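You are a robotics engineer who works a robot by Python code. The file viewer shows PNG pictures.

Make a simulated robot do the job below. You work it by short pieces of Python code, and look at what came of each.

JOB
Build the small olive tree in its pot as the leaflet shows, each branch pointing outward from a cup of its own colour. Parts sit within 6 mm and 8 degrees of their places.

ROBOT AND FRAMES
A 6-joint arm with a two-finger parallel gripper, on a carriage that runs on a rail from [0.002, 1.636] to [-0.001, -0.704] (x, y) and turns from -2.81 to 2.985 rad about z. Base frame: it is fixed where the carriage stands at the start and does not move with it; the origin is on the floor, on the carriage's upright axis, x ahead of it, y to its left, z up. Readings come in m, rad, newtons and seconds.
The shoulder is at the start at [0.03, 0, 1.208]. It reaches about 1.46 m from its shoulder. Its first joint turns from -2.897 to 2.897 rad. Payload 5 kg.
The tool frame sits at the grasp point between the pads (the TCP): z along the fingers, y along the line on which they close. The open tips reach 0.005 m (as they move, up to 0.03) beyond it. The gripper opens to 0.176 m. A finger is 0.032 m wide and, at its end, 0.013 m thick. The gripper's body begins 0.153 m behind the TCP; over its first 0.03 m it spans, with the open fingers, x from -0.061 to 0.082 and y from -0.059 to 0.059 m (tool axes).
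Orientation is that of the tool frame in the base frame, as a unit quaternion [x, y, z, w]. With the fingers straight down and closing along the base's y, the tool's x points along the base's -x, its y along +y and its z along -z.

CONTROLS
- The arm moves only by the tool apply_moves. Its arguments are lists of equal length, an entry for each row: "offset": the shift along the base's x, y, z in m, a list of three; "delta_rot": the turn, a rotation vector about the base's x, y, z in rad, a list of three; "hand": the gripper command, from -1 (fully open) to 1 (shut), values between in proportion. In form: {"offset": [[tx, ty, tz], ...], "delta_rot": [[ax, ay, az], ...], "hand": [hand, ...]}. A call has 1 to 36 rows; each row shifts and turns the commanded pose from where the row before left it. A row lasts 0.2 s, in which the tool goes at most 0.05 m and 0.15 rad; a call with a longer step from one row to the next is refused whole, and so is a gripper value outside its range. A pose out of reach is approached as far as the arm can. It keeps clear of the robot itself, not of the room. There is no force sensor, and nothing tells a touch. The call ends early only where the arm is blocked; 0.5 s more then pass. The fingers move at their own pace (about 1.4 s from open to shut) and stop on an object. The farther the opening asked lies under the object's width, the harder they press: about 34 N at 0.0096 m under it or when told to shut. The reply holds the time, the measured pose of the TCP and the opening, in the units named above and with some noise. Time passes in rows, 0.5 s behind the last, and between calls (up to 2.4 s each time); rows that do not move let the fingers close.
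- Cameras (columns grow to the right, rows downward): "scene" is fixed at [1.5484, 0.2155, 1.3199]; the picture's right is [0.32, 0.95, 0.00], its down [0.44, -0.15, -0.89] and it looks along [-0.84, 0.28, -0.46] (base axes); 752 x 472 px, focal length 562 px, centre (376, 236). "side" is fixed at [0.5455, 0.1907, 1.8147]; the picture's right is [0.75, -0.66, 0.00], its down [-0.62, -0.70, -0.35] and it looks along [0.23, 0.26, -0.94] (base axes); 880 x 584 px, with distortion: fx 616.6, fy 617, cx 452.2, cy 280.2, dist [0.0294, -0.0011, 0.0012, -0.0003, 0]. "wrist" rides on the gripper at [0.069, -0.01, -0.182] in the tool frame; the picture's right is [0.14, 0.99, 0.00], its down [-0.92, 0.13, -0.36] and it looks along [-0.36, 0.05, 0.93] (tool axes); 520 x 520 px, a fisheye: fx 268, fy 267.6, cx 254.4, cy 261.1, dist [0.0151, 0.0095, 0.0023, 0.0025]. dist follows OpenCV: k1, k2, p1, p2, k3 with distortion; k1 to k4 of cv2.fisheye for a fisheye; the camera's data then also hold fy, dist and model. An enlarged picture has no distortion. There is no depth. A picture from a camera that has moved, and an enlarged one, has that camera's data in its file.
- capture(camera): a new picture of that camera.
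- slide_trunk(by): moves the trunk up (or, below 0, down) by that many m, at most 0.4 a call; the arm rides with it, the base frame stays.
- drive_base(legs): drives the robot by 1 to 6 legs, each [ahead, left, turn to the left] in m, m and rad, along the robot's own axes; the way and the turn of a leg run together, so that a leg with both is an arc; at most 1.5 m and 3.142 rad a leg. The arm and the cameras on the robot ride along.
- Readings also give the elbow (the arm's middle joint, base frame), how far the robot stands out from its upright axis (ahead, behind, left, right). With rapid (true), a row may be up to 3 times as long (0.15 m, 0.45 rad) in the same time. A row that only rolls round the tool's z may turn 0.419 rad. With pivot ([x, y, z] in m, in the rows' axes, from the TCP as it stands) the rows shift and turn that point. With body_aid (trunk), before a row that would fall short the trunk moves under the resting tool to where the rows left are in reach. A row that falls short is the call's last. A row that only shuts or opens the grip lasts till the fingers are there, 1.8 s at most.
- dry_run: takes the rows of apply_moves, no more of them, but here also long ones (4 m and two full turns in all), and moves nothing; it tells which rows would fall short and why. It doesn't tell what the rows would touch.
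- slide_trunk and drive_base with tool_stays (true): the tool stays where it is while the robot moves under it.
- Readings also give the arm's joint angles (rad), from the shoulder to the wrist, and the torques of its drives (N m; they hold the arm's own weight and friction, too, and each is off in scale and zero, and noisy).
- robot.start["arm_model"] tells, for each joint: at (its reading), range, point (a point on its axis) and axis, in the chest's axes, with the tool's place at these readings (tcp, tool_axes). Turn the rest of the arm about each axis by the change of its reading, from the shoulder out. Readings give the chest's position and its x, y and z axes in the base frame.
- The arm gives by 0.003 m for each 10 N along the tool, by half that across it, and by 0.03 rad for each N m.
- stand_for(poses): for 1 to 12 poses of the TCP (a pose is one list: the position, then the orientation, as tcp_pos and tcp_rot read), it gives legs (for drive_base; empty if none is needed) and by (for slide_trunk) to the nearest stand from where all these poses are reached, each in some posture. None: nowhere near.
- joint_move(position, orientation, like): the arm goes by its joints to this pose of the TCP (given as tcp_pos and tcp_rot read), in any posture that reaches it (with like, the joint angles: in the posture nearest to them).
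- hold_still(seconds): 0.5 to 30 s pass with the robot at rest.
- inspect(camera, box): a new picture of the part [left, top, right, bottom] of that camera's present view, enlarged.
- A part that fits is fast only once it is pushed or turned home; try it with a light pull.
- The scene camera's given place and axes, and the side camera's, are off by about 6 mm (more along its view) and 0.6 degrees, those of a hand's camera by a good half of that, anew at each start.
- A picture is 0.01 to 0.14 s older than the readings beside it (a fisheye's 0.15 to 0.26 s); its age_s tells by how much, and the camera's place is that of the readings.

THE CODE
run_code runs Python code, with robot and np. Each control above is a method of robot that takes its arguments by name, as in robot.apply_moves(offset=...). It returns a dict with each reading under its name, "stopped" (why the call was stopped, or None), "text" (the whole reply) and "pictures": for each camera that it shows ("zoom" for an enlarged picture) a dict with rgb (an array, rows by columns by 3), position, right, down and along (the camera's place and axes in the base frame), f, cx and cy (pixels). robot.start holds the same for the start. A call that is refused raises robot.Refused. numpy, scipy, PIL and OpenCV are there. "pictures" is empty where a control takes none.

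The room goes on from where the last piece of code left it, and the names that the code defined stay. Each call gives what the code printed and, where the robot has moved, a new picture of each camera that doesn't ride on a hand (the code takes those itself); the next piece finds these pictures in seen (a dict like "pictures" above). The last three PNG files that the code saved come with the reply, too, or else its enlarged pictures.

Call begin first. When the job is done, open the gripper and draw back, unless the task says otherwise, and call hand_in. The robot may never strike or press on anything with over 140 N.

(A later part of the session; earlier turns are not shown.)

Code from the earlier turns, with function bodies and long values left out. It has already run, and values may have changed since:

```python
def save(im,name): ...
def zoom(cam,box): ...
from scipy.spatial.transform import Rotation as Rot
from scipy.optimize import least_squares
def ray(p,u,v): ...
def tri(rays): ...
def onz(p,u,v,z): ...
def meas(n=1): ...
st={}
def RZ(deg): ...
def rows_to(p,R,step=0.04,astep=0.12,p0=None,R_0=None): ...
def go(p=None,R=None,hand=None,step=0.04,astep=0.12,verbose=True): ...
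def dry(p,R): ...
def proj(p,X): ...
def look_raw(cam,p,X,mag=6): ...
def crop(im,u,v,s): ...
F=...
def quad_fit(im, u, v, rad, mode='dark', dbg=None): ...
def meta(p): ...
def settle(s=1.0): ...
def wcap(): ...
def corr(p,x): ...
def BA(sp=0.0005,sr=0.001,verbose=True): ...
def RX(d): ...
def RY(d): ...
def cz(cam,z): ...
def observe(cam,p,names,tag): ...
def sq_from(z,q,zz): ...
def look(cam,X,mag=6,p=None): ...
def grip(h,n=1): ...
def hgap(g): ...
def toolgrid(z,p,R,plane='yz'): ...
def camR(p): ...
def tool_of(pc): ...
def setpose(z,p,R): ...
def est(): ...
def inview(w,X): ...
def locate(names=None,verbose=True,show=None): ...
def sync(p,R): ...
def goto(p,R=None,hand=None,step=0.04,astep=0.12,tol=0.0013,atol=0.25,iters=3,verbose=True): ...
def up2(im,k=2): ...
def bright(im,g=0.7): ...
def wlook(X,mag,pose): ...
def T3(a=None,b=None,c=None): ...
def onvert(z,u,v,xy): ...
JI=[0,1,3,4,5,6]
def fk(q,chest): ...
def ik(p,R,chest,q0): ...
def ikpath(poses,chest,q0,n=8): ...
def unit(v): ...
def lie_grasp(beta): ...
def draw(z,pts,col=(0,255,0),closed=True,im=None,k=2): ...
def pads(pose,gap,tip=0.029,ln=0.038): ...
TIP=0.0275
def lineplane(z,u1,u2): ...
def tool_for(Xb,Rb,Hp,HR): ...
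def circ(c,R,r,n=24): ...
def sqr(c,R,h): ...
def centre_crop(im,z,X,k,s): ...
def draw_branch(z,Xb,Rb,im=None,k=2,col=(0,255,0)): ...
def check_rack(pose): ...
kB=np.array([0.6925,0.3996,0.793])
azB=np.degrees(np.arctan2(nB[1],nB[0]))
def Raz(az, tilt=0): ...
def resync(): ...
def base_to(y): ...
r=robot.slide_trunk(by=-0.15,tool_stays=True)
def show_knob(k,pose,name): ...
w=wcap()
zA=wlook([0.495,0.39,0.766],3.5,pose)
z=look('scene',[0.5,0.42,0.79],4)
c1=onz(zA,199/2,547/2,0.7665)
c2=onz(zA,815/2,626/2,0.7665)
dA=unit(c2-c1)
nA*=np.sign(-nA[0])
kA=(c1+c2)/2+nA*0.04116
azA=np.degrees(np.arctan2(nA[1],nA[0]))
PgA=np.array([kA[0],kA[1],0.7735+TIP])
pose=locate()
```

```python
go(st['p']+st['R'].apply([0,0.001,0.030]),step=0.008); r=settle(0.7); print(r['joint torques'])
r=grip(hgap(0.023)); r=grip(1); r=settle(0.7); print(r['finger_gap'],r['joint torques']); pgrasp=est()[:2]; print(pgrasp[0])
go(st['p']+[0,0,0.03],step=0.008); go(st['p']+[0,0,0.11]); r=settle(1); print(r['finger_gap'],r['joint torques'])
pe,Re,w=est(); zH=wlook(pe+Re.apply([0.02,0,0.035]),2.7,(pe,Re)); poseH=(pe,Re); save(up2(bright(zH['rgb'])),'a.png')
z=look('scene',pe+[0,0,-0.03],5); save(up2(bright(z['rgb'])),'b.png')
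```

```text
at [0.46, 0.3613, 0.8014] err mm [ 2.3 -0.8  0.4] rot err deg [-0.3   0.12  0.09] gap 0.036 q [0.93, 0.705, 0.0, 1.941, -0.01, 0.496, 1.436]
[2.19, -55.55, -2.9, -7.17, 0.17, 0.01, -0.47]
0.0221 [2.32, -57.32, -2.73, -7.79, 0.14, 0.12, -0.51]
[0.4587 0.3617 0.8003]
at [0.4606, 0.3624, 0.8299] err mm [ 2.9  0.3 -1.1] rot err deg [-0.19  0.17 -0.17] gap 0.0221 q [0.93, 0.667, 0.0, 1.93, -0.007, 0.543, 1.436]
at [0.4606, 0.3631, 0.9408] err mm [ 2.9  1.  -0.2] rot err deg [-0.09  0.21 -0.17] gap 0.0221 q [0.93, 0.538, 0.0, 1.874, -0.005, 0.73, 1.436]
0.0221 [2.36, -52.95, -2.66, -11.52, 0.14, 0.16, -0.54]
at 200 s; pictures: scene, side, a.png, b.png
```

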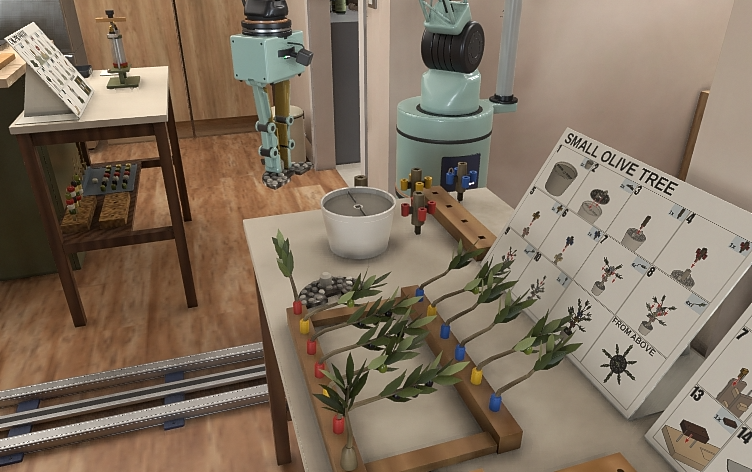

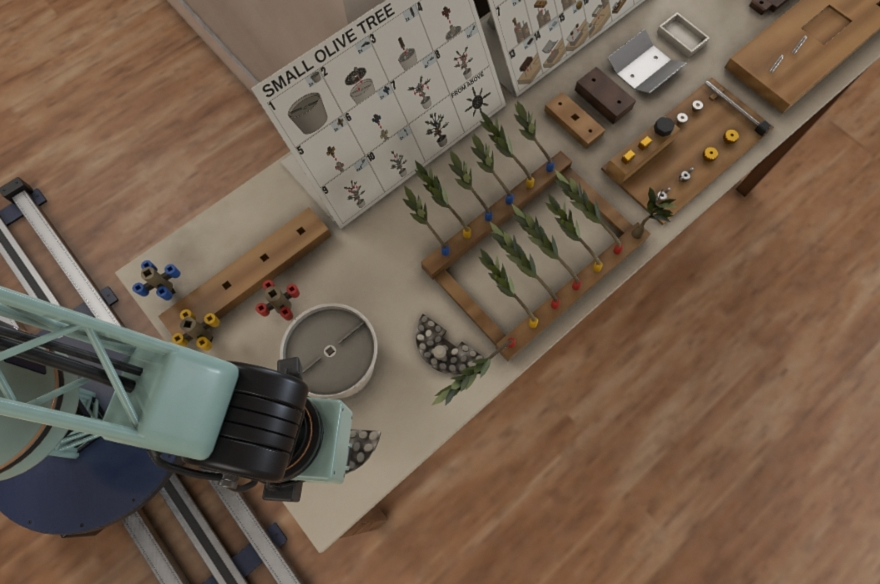

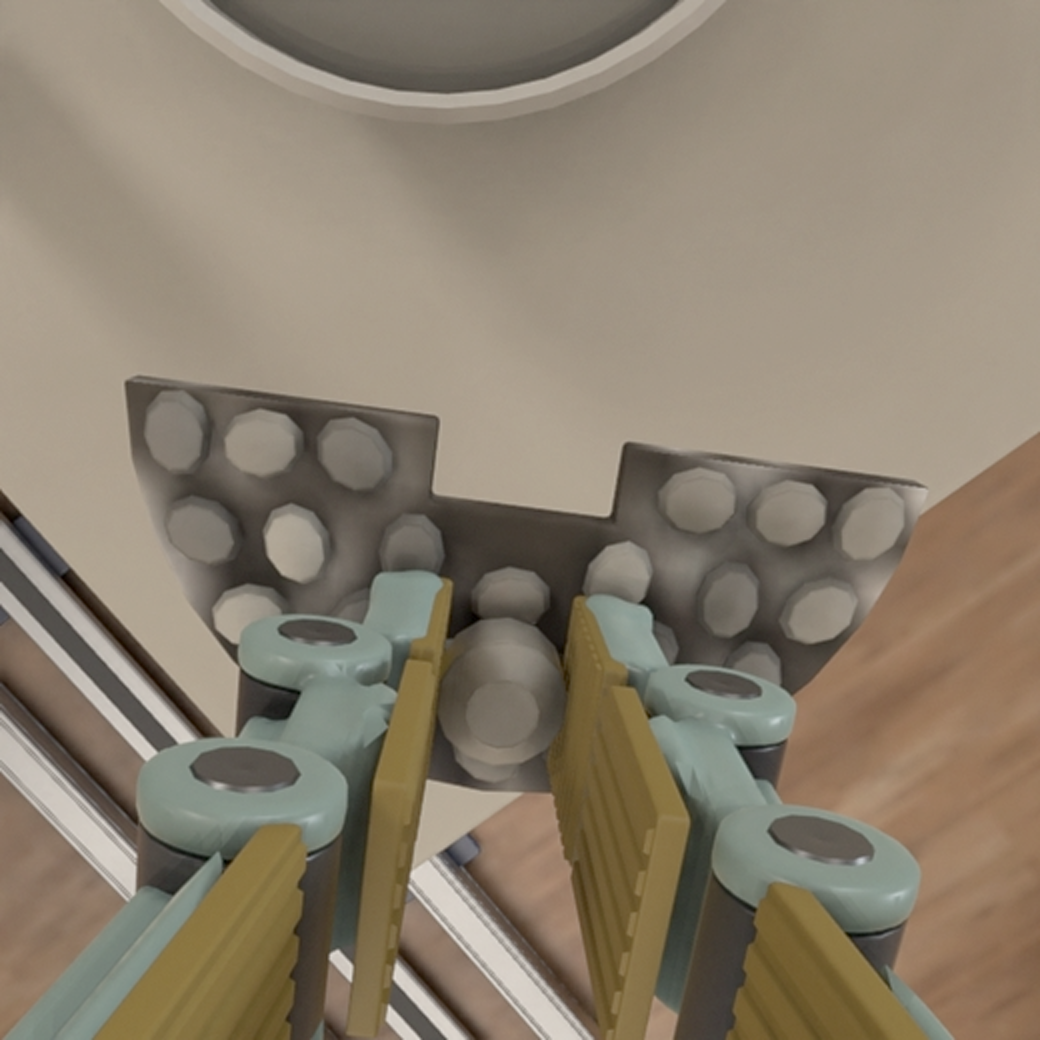

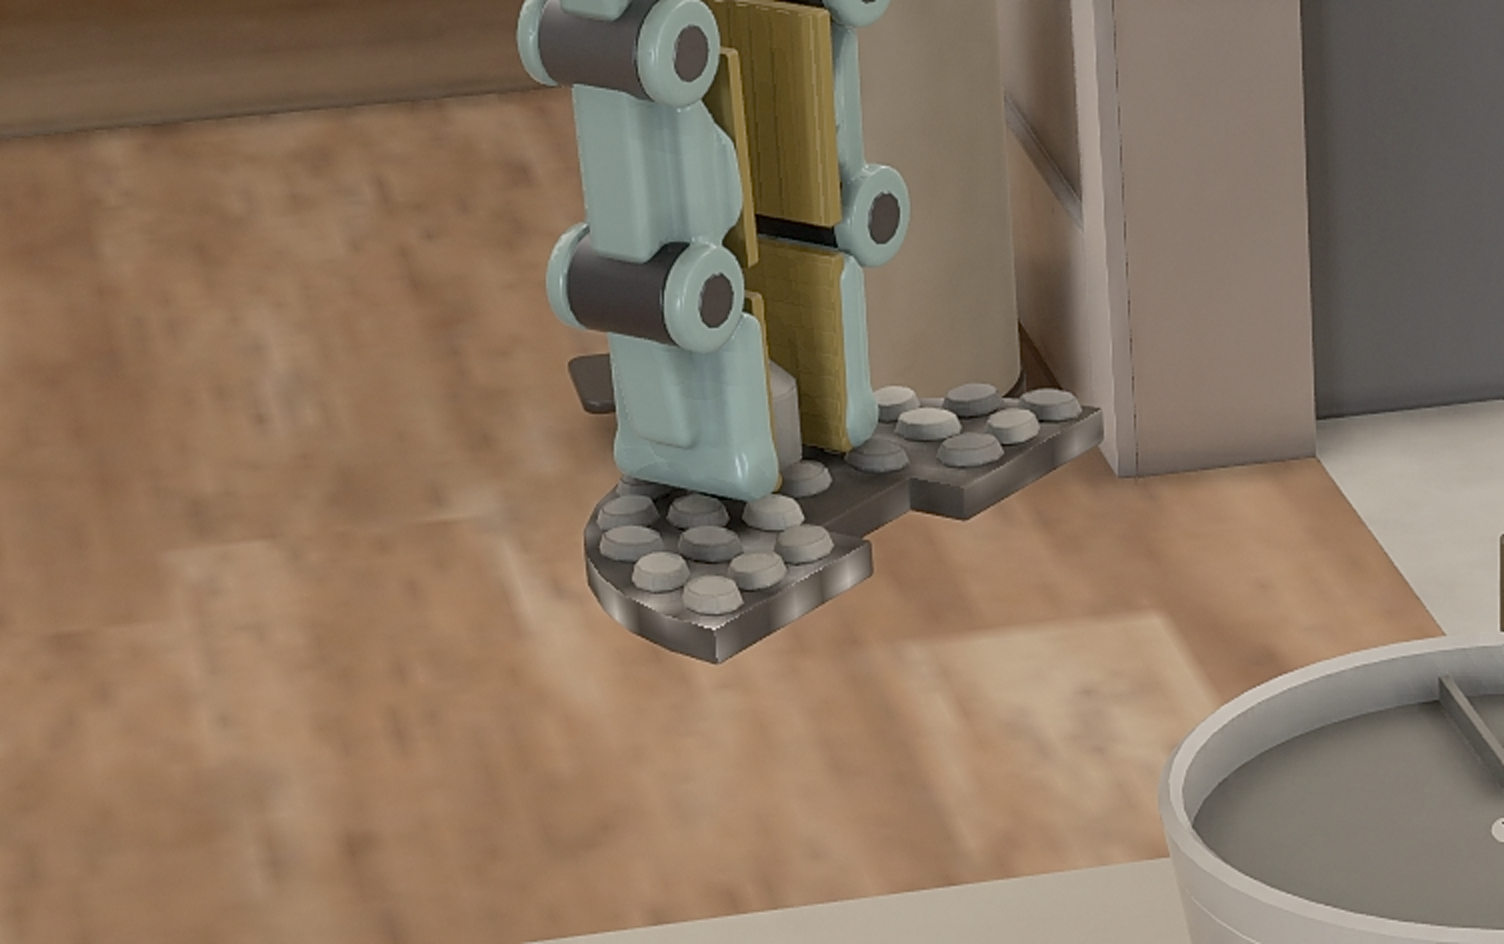

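```python
def plate_in_hand(zH,poseH,uv1,uv2,L=0.1373):
    p,R=poseH; rs=[ray(zH,u/2,v/2) for u,v in(uv1,uv2)]
    def pts(zt):
        out=[]
        for o,d in rs:
            ot=R.inv().apply(o-p); dt=R.inv().apply(d); out.append(ot+dt*(zt-ot[2])/dt[2])
        return out
    s=least_squares(lambda x:[np.linalg.norm(np.subtract(*pts(x[0])))-L],[0.034]); a,b=pts(s.x[0]); print('corners in tool',a,b)
    m=(a+b)/2; d=unit(b-a); n=np.cross([0,0,-1],d); n*=-np.sign(n[0])   # n: from the straight edge to the knob
    Rm=Rot.from_matrix(np.array([n,np.cross([0,0,-1],n),[0,0,-1]]).T)
    return m,Rm
Hp,HR=plate_in_hand(zH,poseH,(124,383),(927,492))
print(Hp,HR.as_euler('xyz',degrees=True),tri([ray(zH,124/2,383/2),ray(z,1102/2,409/2)]),poseH[0]+poseH[1].apply(Hp))
def plate_outline(X,R):
    pts=[[0,0.0686],[0,0.016],[0.013,0.016],[0.013,-0.016],[0,-0.016],[0,-0.0686]]+[[0.0687*np.cos(t)-0.003,0.0687*np.sin(t)] for t in np.linspace(-1.5,1.5,20)]
    return [X+R.apply([x,y,0]) for x,y in pts]
azT=-90+0.29
XT=F['pot']+RZ(azT).apply([0.0036,0,0.006]); p,R=tool_for(XT,RZ(azT),Hp,HR); print(p)
go([p[0],p[1],0.94],R)
goto(p+[0,0,0.022],R); pose=locate()
def show_plate(pose):
    X=pose[0]+pose[1].apply(Hp); Rp=pose[1]*HR; print('plate off mm',(X-XT)*1000,Rp.as_euler('xyz',degrees=True))
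    z=wlook(F['pot'],2.5,pose); im=draw(z,plate_outline(X,Rp)); im=draw(z,sqr(F['pot'],RZ(0.3),0.00575),(0,255,255),im=im); save(im,'a.png')
    z=look('scene',F['pot'],5); im=draw(z,plate_outline(X,Rp)); save(im,'b.png')
show_plate(pose)
```

```text
corners in tool [ 0.0411 -0.0683  0.0334] [0.0413 0.069  0.0334]
[0.0412 0.0003 0.0334] [180.       0.     179.9206] (array([0.4416, 0.4406, 0.9089]), [np.float64(2.5724051707553955e-05), np.float64(2.5724051707615057e-05)]) [0.4895 0.392  0.9073]
[0.5532 0.4582 0.8902]
at [0.5554, 0.4579, 0.9384] err mm [ 2.2 -0.3 -1.6] rot err deg [-0.49 -0.    0.11] gap 0.0221 q [0.74, 0.531, 0.0, 1.901, -0.009, 0.703, 0.833]
goto [0.5532 0.4582 0.9122] err mm [-1.1  0.2  0.1] deg [ 0.15  0.13 -0.1 ] n 3 gap 0.0221 q [0.744, 0.562, 0.0, 1.913, 0.0, 0.672, 0.824]
 located [0.5513 0.4583 0.9126] vs cmd mm [-1.93  0.1   0.41] deg [ 0.15  0.15 -0.08] | shift [-0.8 -0.1  0.3  0.1  0.2  0.2] ['trunk'] maxres 0.04
plate off mm [-1.954   0.1847 22.5164] [ -0.1448   0.1505 -89.793 ]
at 207 s; pictures: scene, side, a.png, b.png
```

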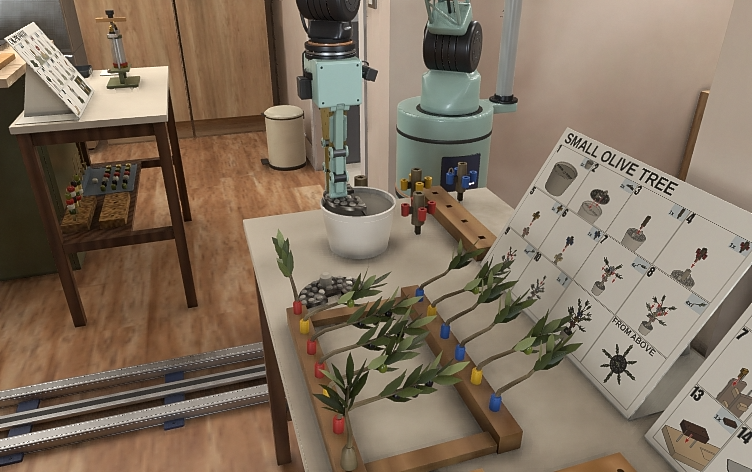

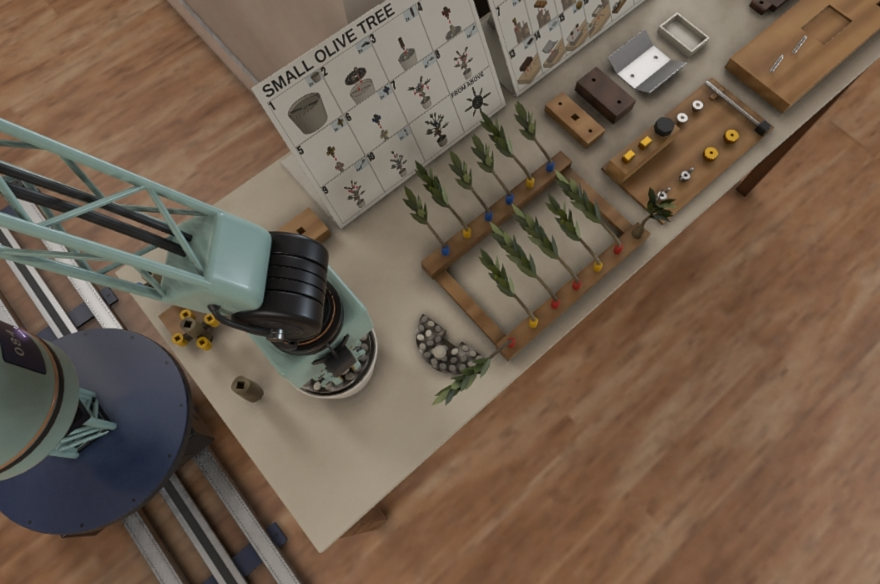

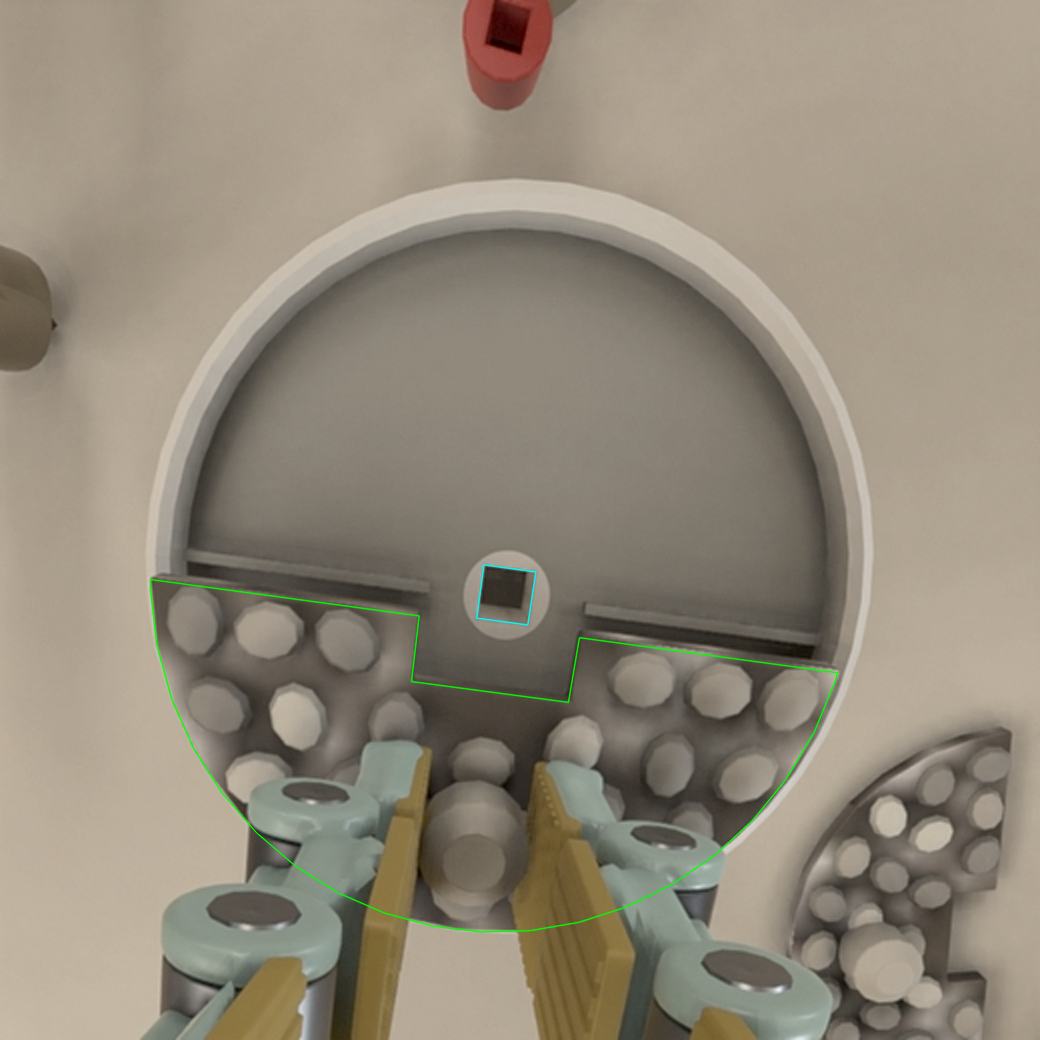

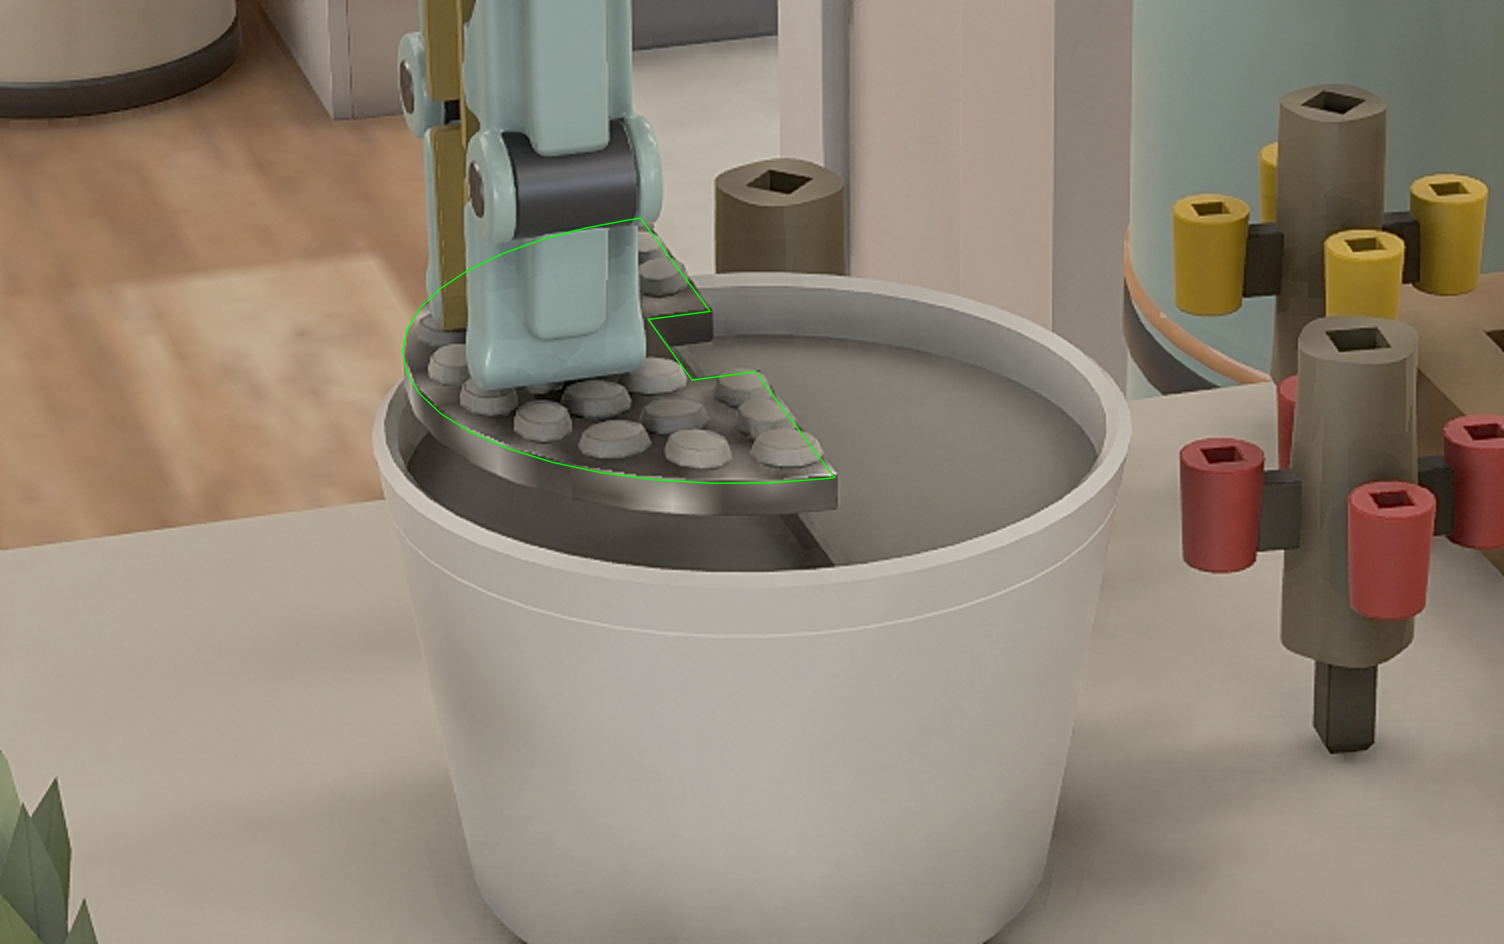

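```python
def jac(q,ch):
    p,R=fk(q,ch); J=[]
    for i in JI:
        q2=np.array(q,float); q2[i]+=1e-5; p2,R2=fk(q2,ch); J.append(np.concatenate([(p2-p),(R2*R.inv()).as_rotvec()])/1e-5)
    return np.array(J).T
def tq(): return np.array(st['last']['joint torques'])
def force(t0):
    r=st['last']; J=jac(r['joint angles'],r['chest position']); d=(tq()-t0)[JI]
    W=1/np.array([0.3,0.6,0.4,0.08,0.08,0.08])
    return np.round(-np.linalg.lstsq(J[:3].T*W[:,None],d*W,rcond=None)[0],1)   # force on the tool
def down(dz,t0=None,step=0.002):
    go(st['p']+[0,0,-dz],step=step,verbose=False); settle(0.6); pe,Re,w=est()
    print('z %.4f lag mm'%pe[2],np.round((pe-st['p'])*1000,1),'tq',tq(),'F',force(t0) if t0 is not None else '','gap',st['last']['finger_gap']); return pe,Re
go(st['p']+[0.002,0,0]); down(0.012); t0=tq(); pose=locate(); print((pose[0]+pose[1].apply(Hp)-XT)*1000)
for i in range(4): down(0.003,t0)
pose=locate(); show_plate(pose)
```

```text
at [0.5545, 0.4584, 0.9135] err mm [-0.7  0.2  1.3] rot err deg [ 0.   -0.16 -0.05] gap 0.0221 q [0.744, 0.56, 0.0, 1.911, 0.002, 0.668, 0.824]
z 0.9011 lag mm [-0.7  1.2  0.9] tq [  2.32 -53.59  -2.75 -10.13   0.19   0.06  -0.58] F  gap 0.0221
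 located [0.5531 0.4593 0.9016] vs cmd mm [-2.12  1.16  1.39] deg [-0.03 -0.34 -0.06] | shift [-1.4  0.   0.5  0.1  0.3  0.2] ['trunk'] maxres 0.05
[ 0.1241  1.1424 11.3749]
z 0.8985 lag mm [-0.8  1.1  1.3] tq [  2.42 -54.07  -2.71  -9.99   0.19   0.11  -0.54] F [ 0.2 -0.1 -0.5] gap 0.0221
z 0.8956 lag mm [-0.5  1.5  1.4] tq [  2.4  -54.08  -2.76 -10.18   0.15   0.24  -0.56] F [ 0.5 -0.2 -1. ] gap 0.0221
z 0.8918 lag mm [0.1 1.1 0.6] tq [  2.52 -53.96  -2.66 -10.33   0.17   0.23  -0.54] F [ 0.5 -0.2 -0.9] gap 0.0221
z 0.8905 lag mm [-0.2  0.2  2.3] tq [  3.31 -50.21  -2.69  -7.22  -0.18   0.68  -0.48] F [ 2.5 -0.1  4.6] gap 0.0221
 located [0.5534 0.459  0.8911] vs cmd mm [-1.8   0.81  2.94] deg [-0.1  -0.17 -0.08] | shift [-1.6  0.6  0.7  0.2  0.3  0. ] ['trunk'] maxres 0.05
plate off mm [0.3575 0.753  0.8672] [  0.1673  -0.0996 -89.7921]
at 215 s; pictures: scene, side, a.png, b.png
```

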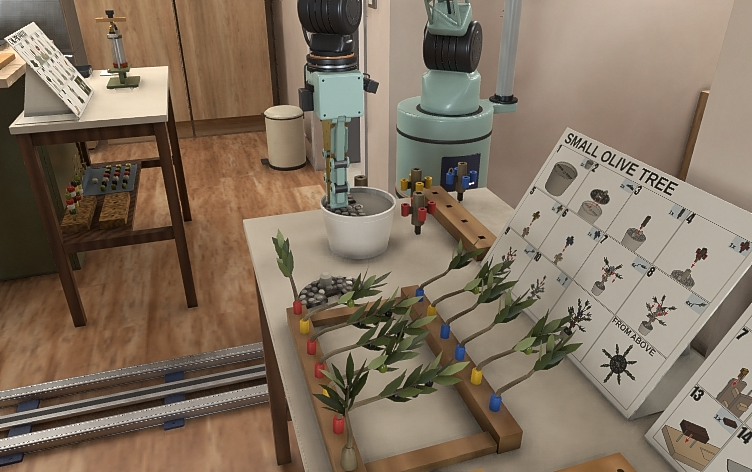

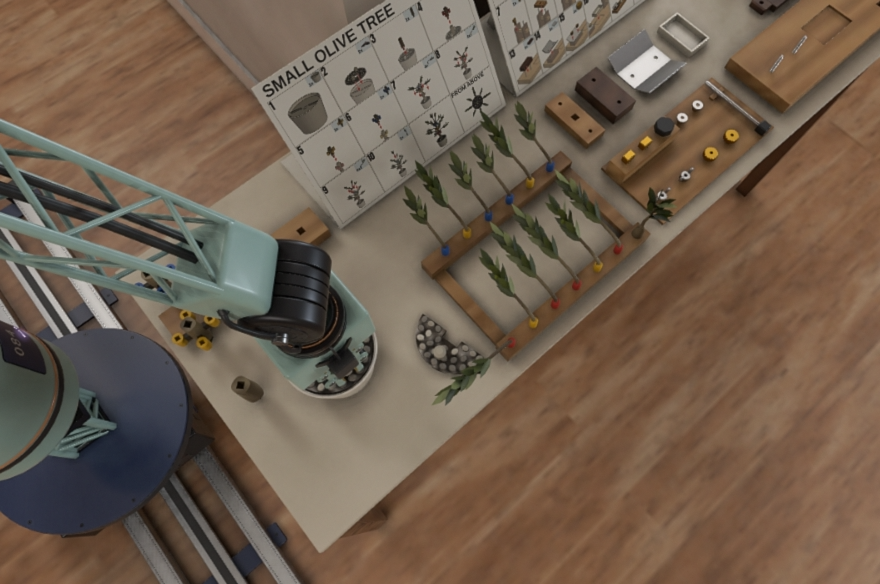

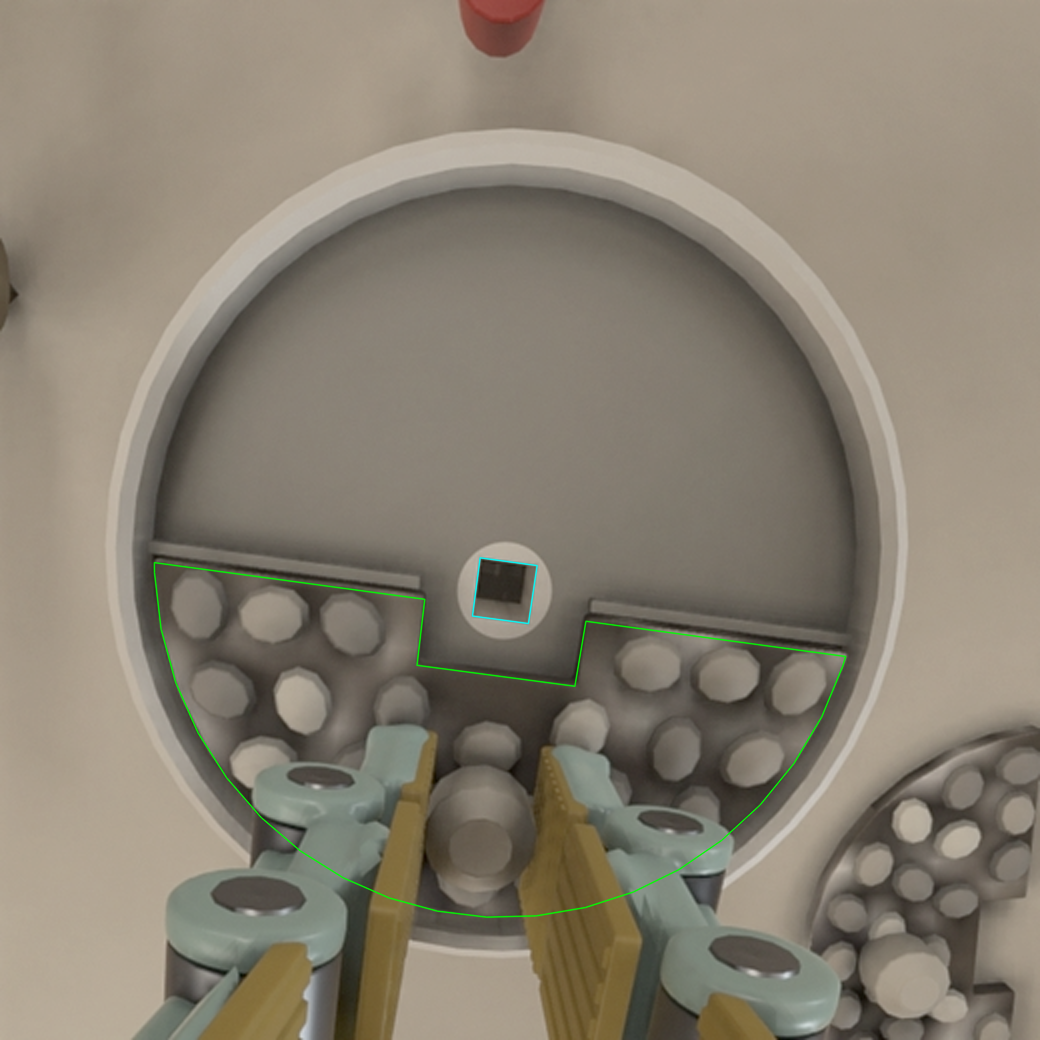

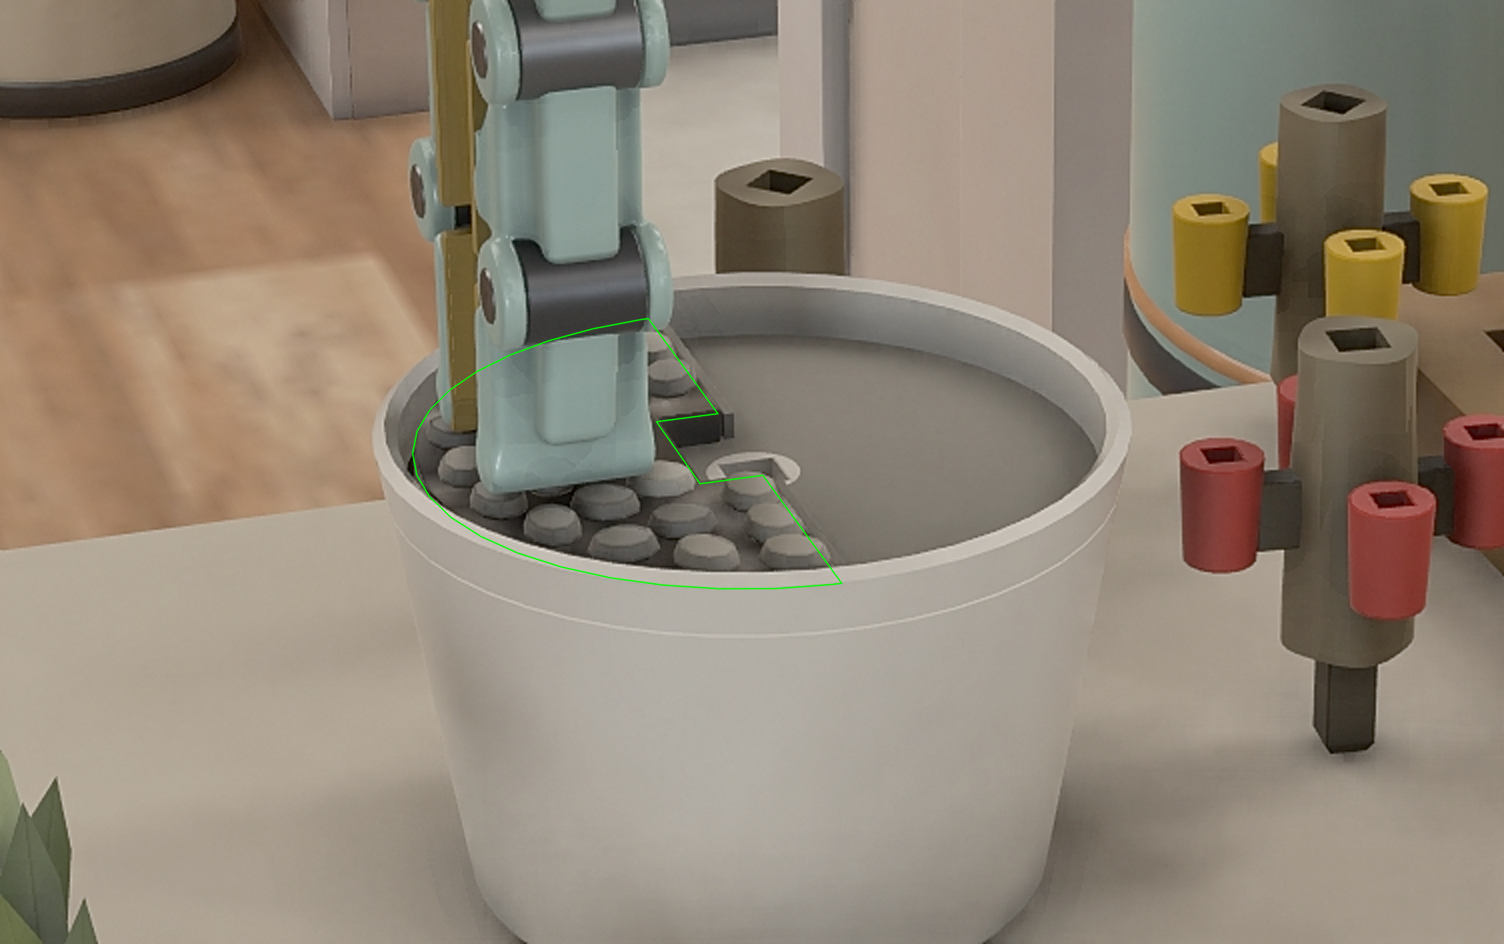

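```python
down(0.002,t0); down(-0.003,t0); down(-0.002,t0); down(-0.001,t0)
down(0.004,t0)
grip(hgap(0.032)); settle(0.5); print(force(t0))
go(st['p']+[0,0,0.03],step=0.01); go(st['p']+[0,0,0.05])
RgB=Raz(azB)
go([0.66,0.44,0.99],Raz(140)); go([0.693,0.40,0.95],RgB); grip(hgap(0.036))
PgB=np.array([kB[0],kB[1],0.7735+TIP])
goto(PgB+[0,0,0.03],RgB); pose=locate(); show_knob(kB,pose,'a.png')
z=look('scene',F['pot'],5); save(up2(bright(z['rgb'])),'b.png')
```

```text
z 0.8905 lag mm [-0.2  0.1  4.3] tq [  3.56 -47.06  -2.62  -5.78  -0.12   0.52  -0.57] F [2.2 0.3 9.4] gap 0.0221
z 0.8913 lag mm [-2.2  1.2  2.1] tq [  2.83 -51.42  -2.77  -8.22   0.1    0.4   -0.61] F [ 1.2 -0.3  3.1] gap 0.0221
z 0.8916 lag mm [-1.6  1.1  0.4] tq [  2.43 -54.2   -2.97 -10.02   0.13   0.17  -0.55] F [ 0.4 -0.1 -0.8] gap 0.0221
z 0.8924 lag mm [0.2 1.6 0.2] tq [  2.44 -53.73  -2.76  -9.99   0.18   0.1   -0.56] F [ 0.2 -0.  -0.1] gap 0.0221
z 0.8905 lag mm [-0.4  0.7  2.3] tq [  2.52 -50.21  -2.88  -8.5    0.12  -0.11  -0.54] F [-0.1  0.5  5.3] gap 0.0221
[1.2 0.3 5.7]
at [0.5548, 0.4596, 0.9184] err mm [-0.4  1.4  0.2] rot err deg [-0.08 -0.24  0.03] gap 0.032 q [0.744, 0.552, 0.0, 1.915, 0.002, 0.672, 0.824]
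at [0.5556, 0.4587, 0.9671] err mm [ 0.4  0.5 -1.1] rot err deg [-0.08 -0.24  0.03] gap 0.032 q [0.742, 0.503, 0.0, 1.876, 0.002, 0.759, 0.824]
at [0.6596, 0.4408, 0.9903] err mm [-0.4  0.8  0.3] rot err deg [0.4  0.1  0.23] gap 0.032 q [0.674, 0.595, 0.0, 1.627, 0.005, 0.925, 0.019]
at [0.6928, 0.4019, 0.9513] err mm [-0.2  1.9  1.3] rot err deg [0.09 0.24 0.3 ] gap 0.032 q [0.682, 0.695, 0.0, 1.52, -0.003, 0.93, -0.906]
goto [0.6925 0.3996 0.831 ] err mm [ 0.2 -0.3 -0.2] deg [0.02 0.28 0.28] n 3 gap 0.0359 q [0.684, 0.81, 0.0, 1.58, -0.005, 0.756, -0.902]
 located [0.6927 0.3993 0.8308] vs cmd mm [ 0.19 -0.28 -0.16] deg [0.02 0.28 0.28] | shift [0. 0. 0. 0. 0. 0.] [] maxres None
at 234 s; pictures: scene, side, a.png, b.png
```

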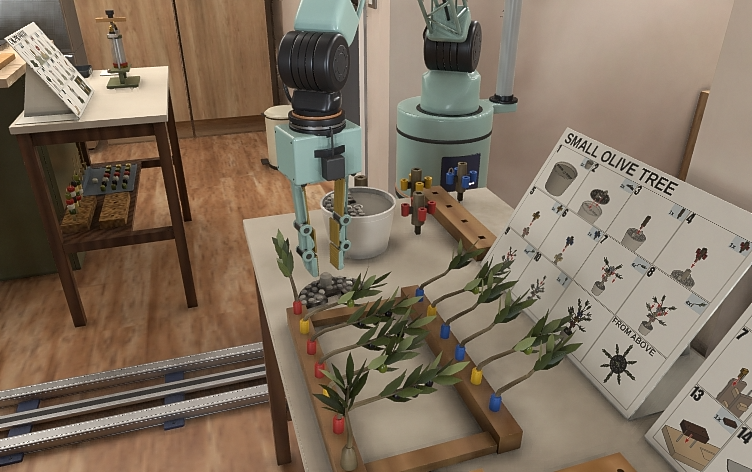

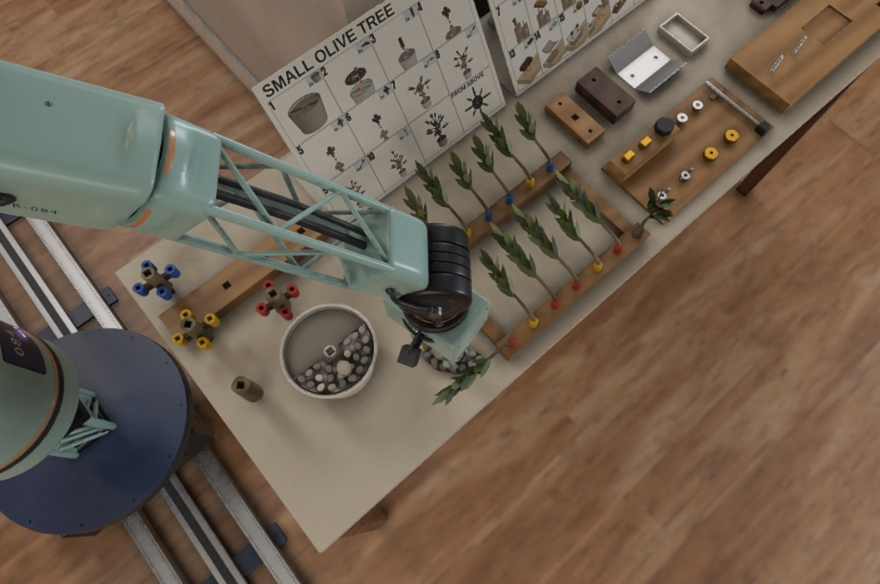

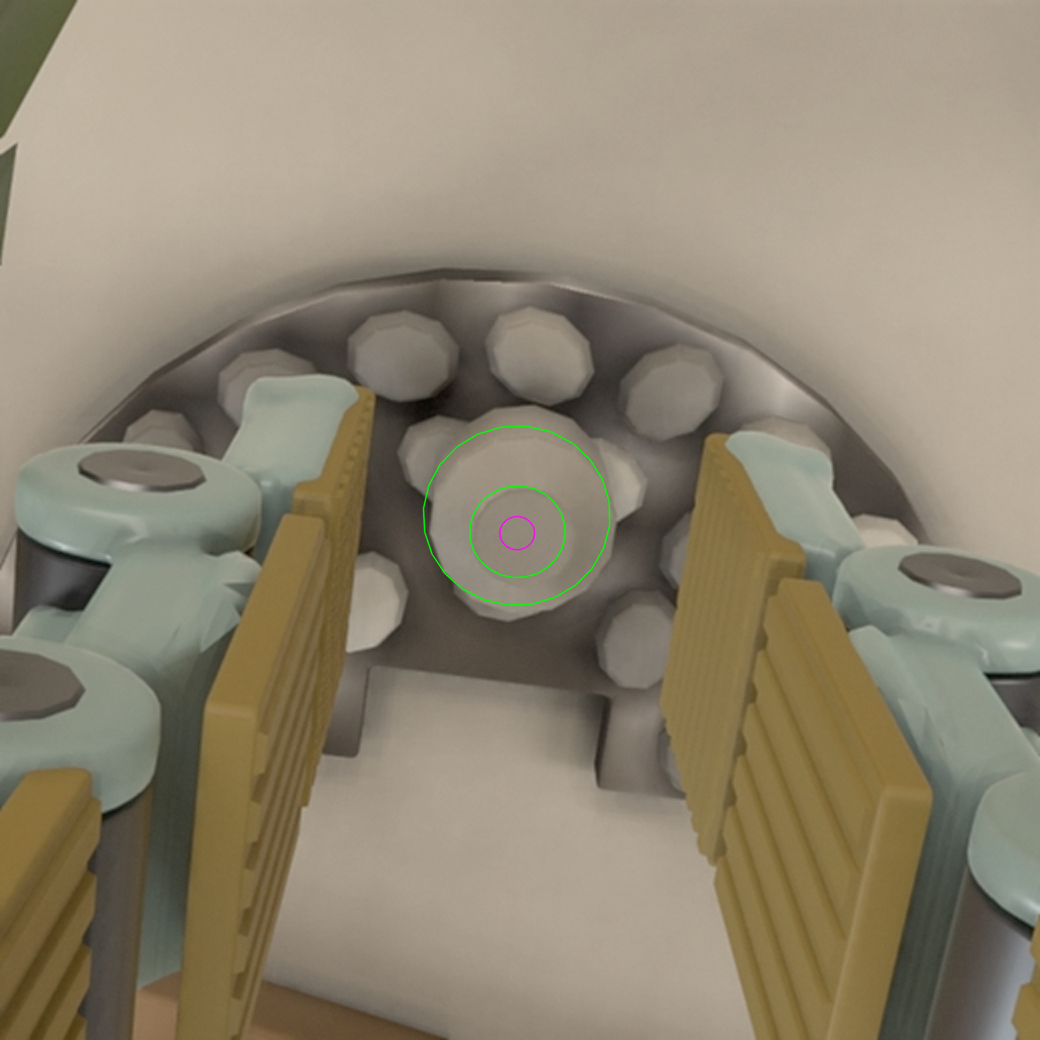

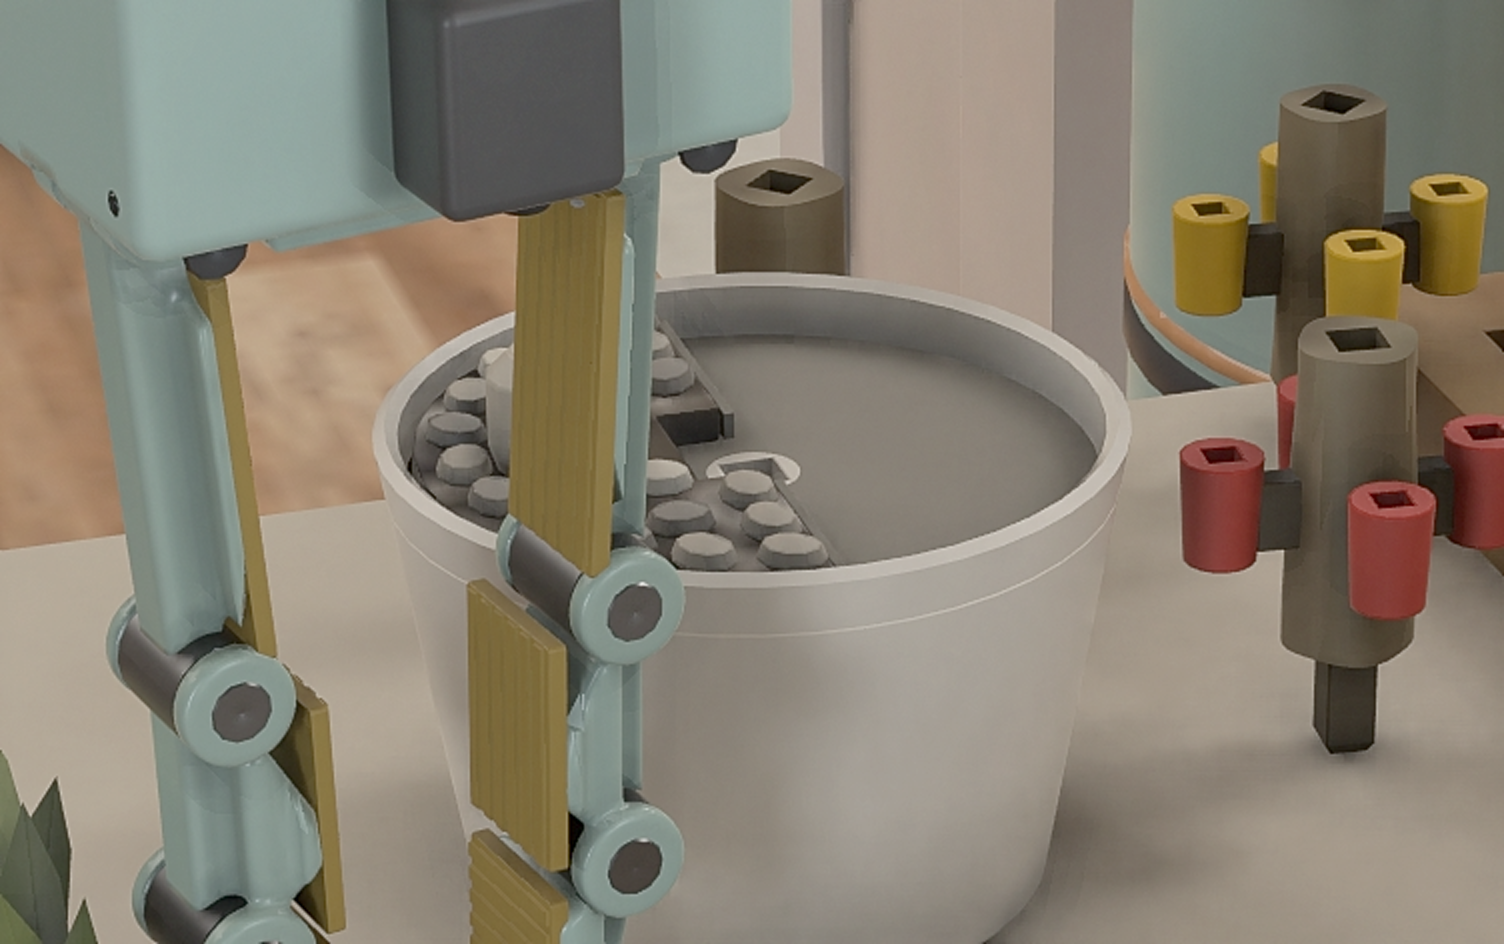

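```python
go(st['p']+st['R'].apply([0,0.0005,0.029]),step=0.008); r=settle(0.7); t0=tq()
r=grip(hgap(0.023)); r=grip(1); r=settle(0.7); print(r['finger_gap'],force(t0)); print(est()[0])
go(st['p']+[0,0,0.012],step=0.004); go(st['p']+[0,0.045,0],step=0.015); go(st['p']+[0,0,0.135],step=0.03); r=settle(1); print(r['finger_gap'])
pe,Re,w=est(); zH=wlook(pe+Re.apply([-0.02,0,0.035]),2.7,(pe,Re)); poseH=(pe,Re); save(up2(bright(zH['rgb'])),'a.png')
z=look('scene',pe+[0,0,-0.03],5); save(up2(bright(z['rgb'])),'b.png')
```

```text
at [0.6941, 0.3977, 0.8022] err mm [ 1.7 -2.4  0.2] rot err deg [-0.04  0.34  0.3 ] gap 0.0359 q [0.684, 0.84, 0.0, 1.587, -0.005, 0.719, -0.902]
0.0221 [-0.2  0.2  0.1]
[0.6938 0.3987 0.8023]
at [0.6937, 0.4003, 0.8139] err mm [ 1.3  0.2 -0.1] rot err deg [-0.04  0.34  0.3 ] gap 0.0221 q [0.682, 0.827, 0.0, 1.585, -0.007, 0.731, -0.901]
at [0.6933, 0.4432, 0.8125] err mm [ 0.9 -1.9 -1.5] rot err deg [-0.15  0.33  0.42] gap 0.0221 q [0.642, 0.796, 0.0, 1.663, -0.009, 0.684, -0.859]
at [0.6909, 0.4433, 0.949] err mm [-1.5 -1.8  0. ] rot err deg [-0.04  0.34  0.3 ] gap 0.0221 q [0.642, 0.661, 0.0, 1.595, -0.005, 0.888, -0.862]
0.0221
at 242 s; pictures: scene, side, a.png, b.png
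```

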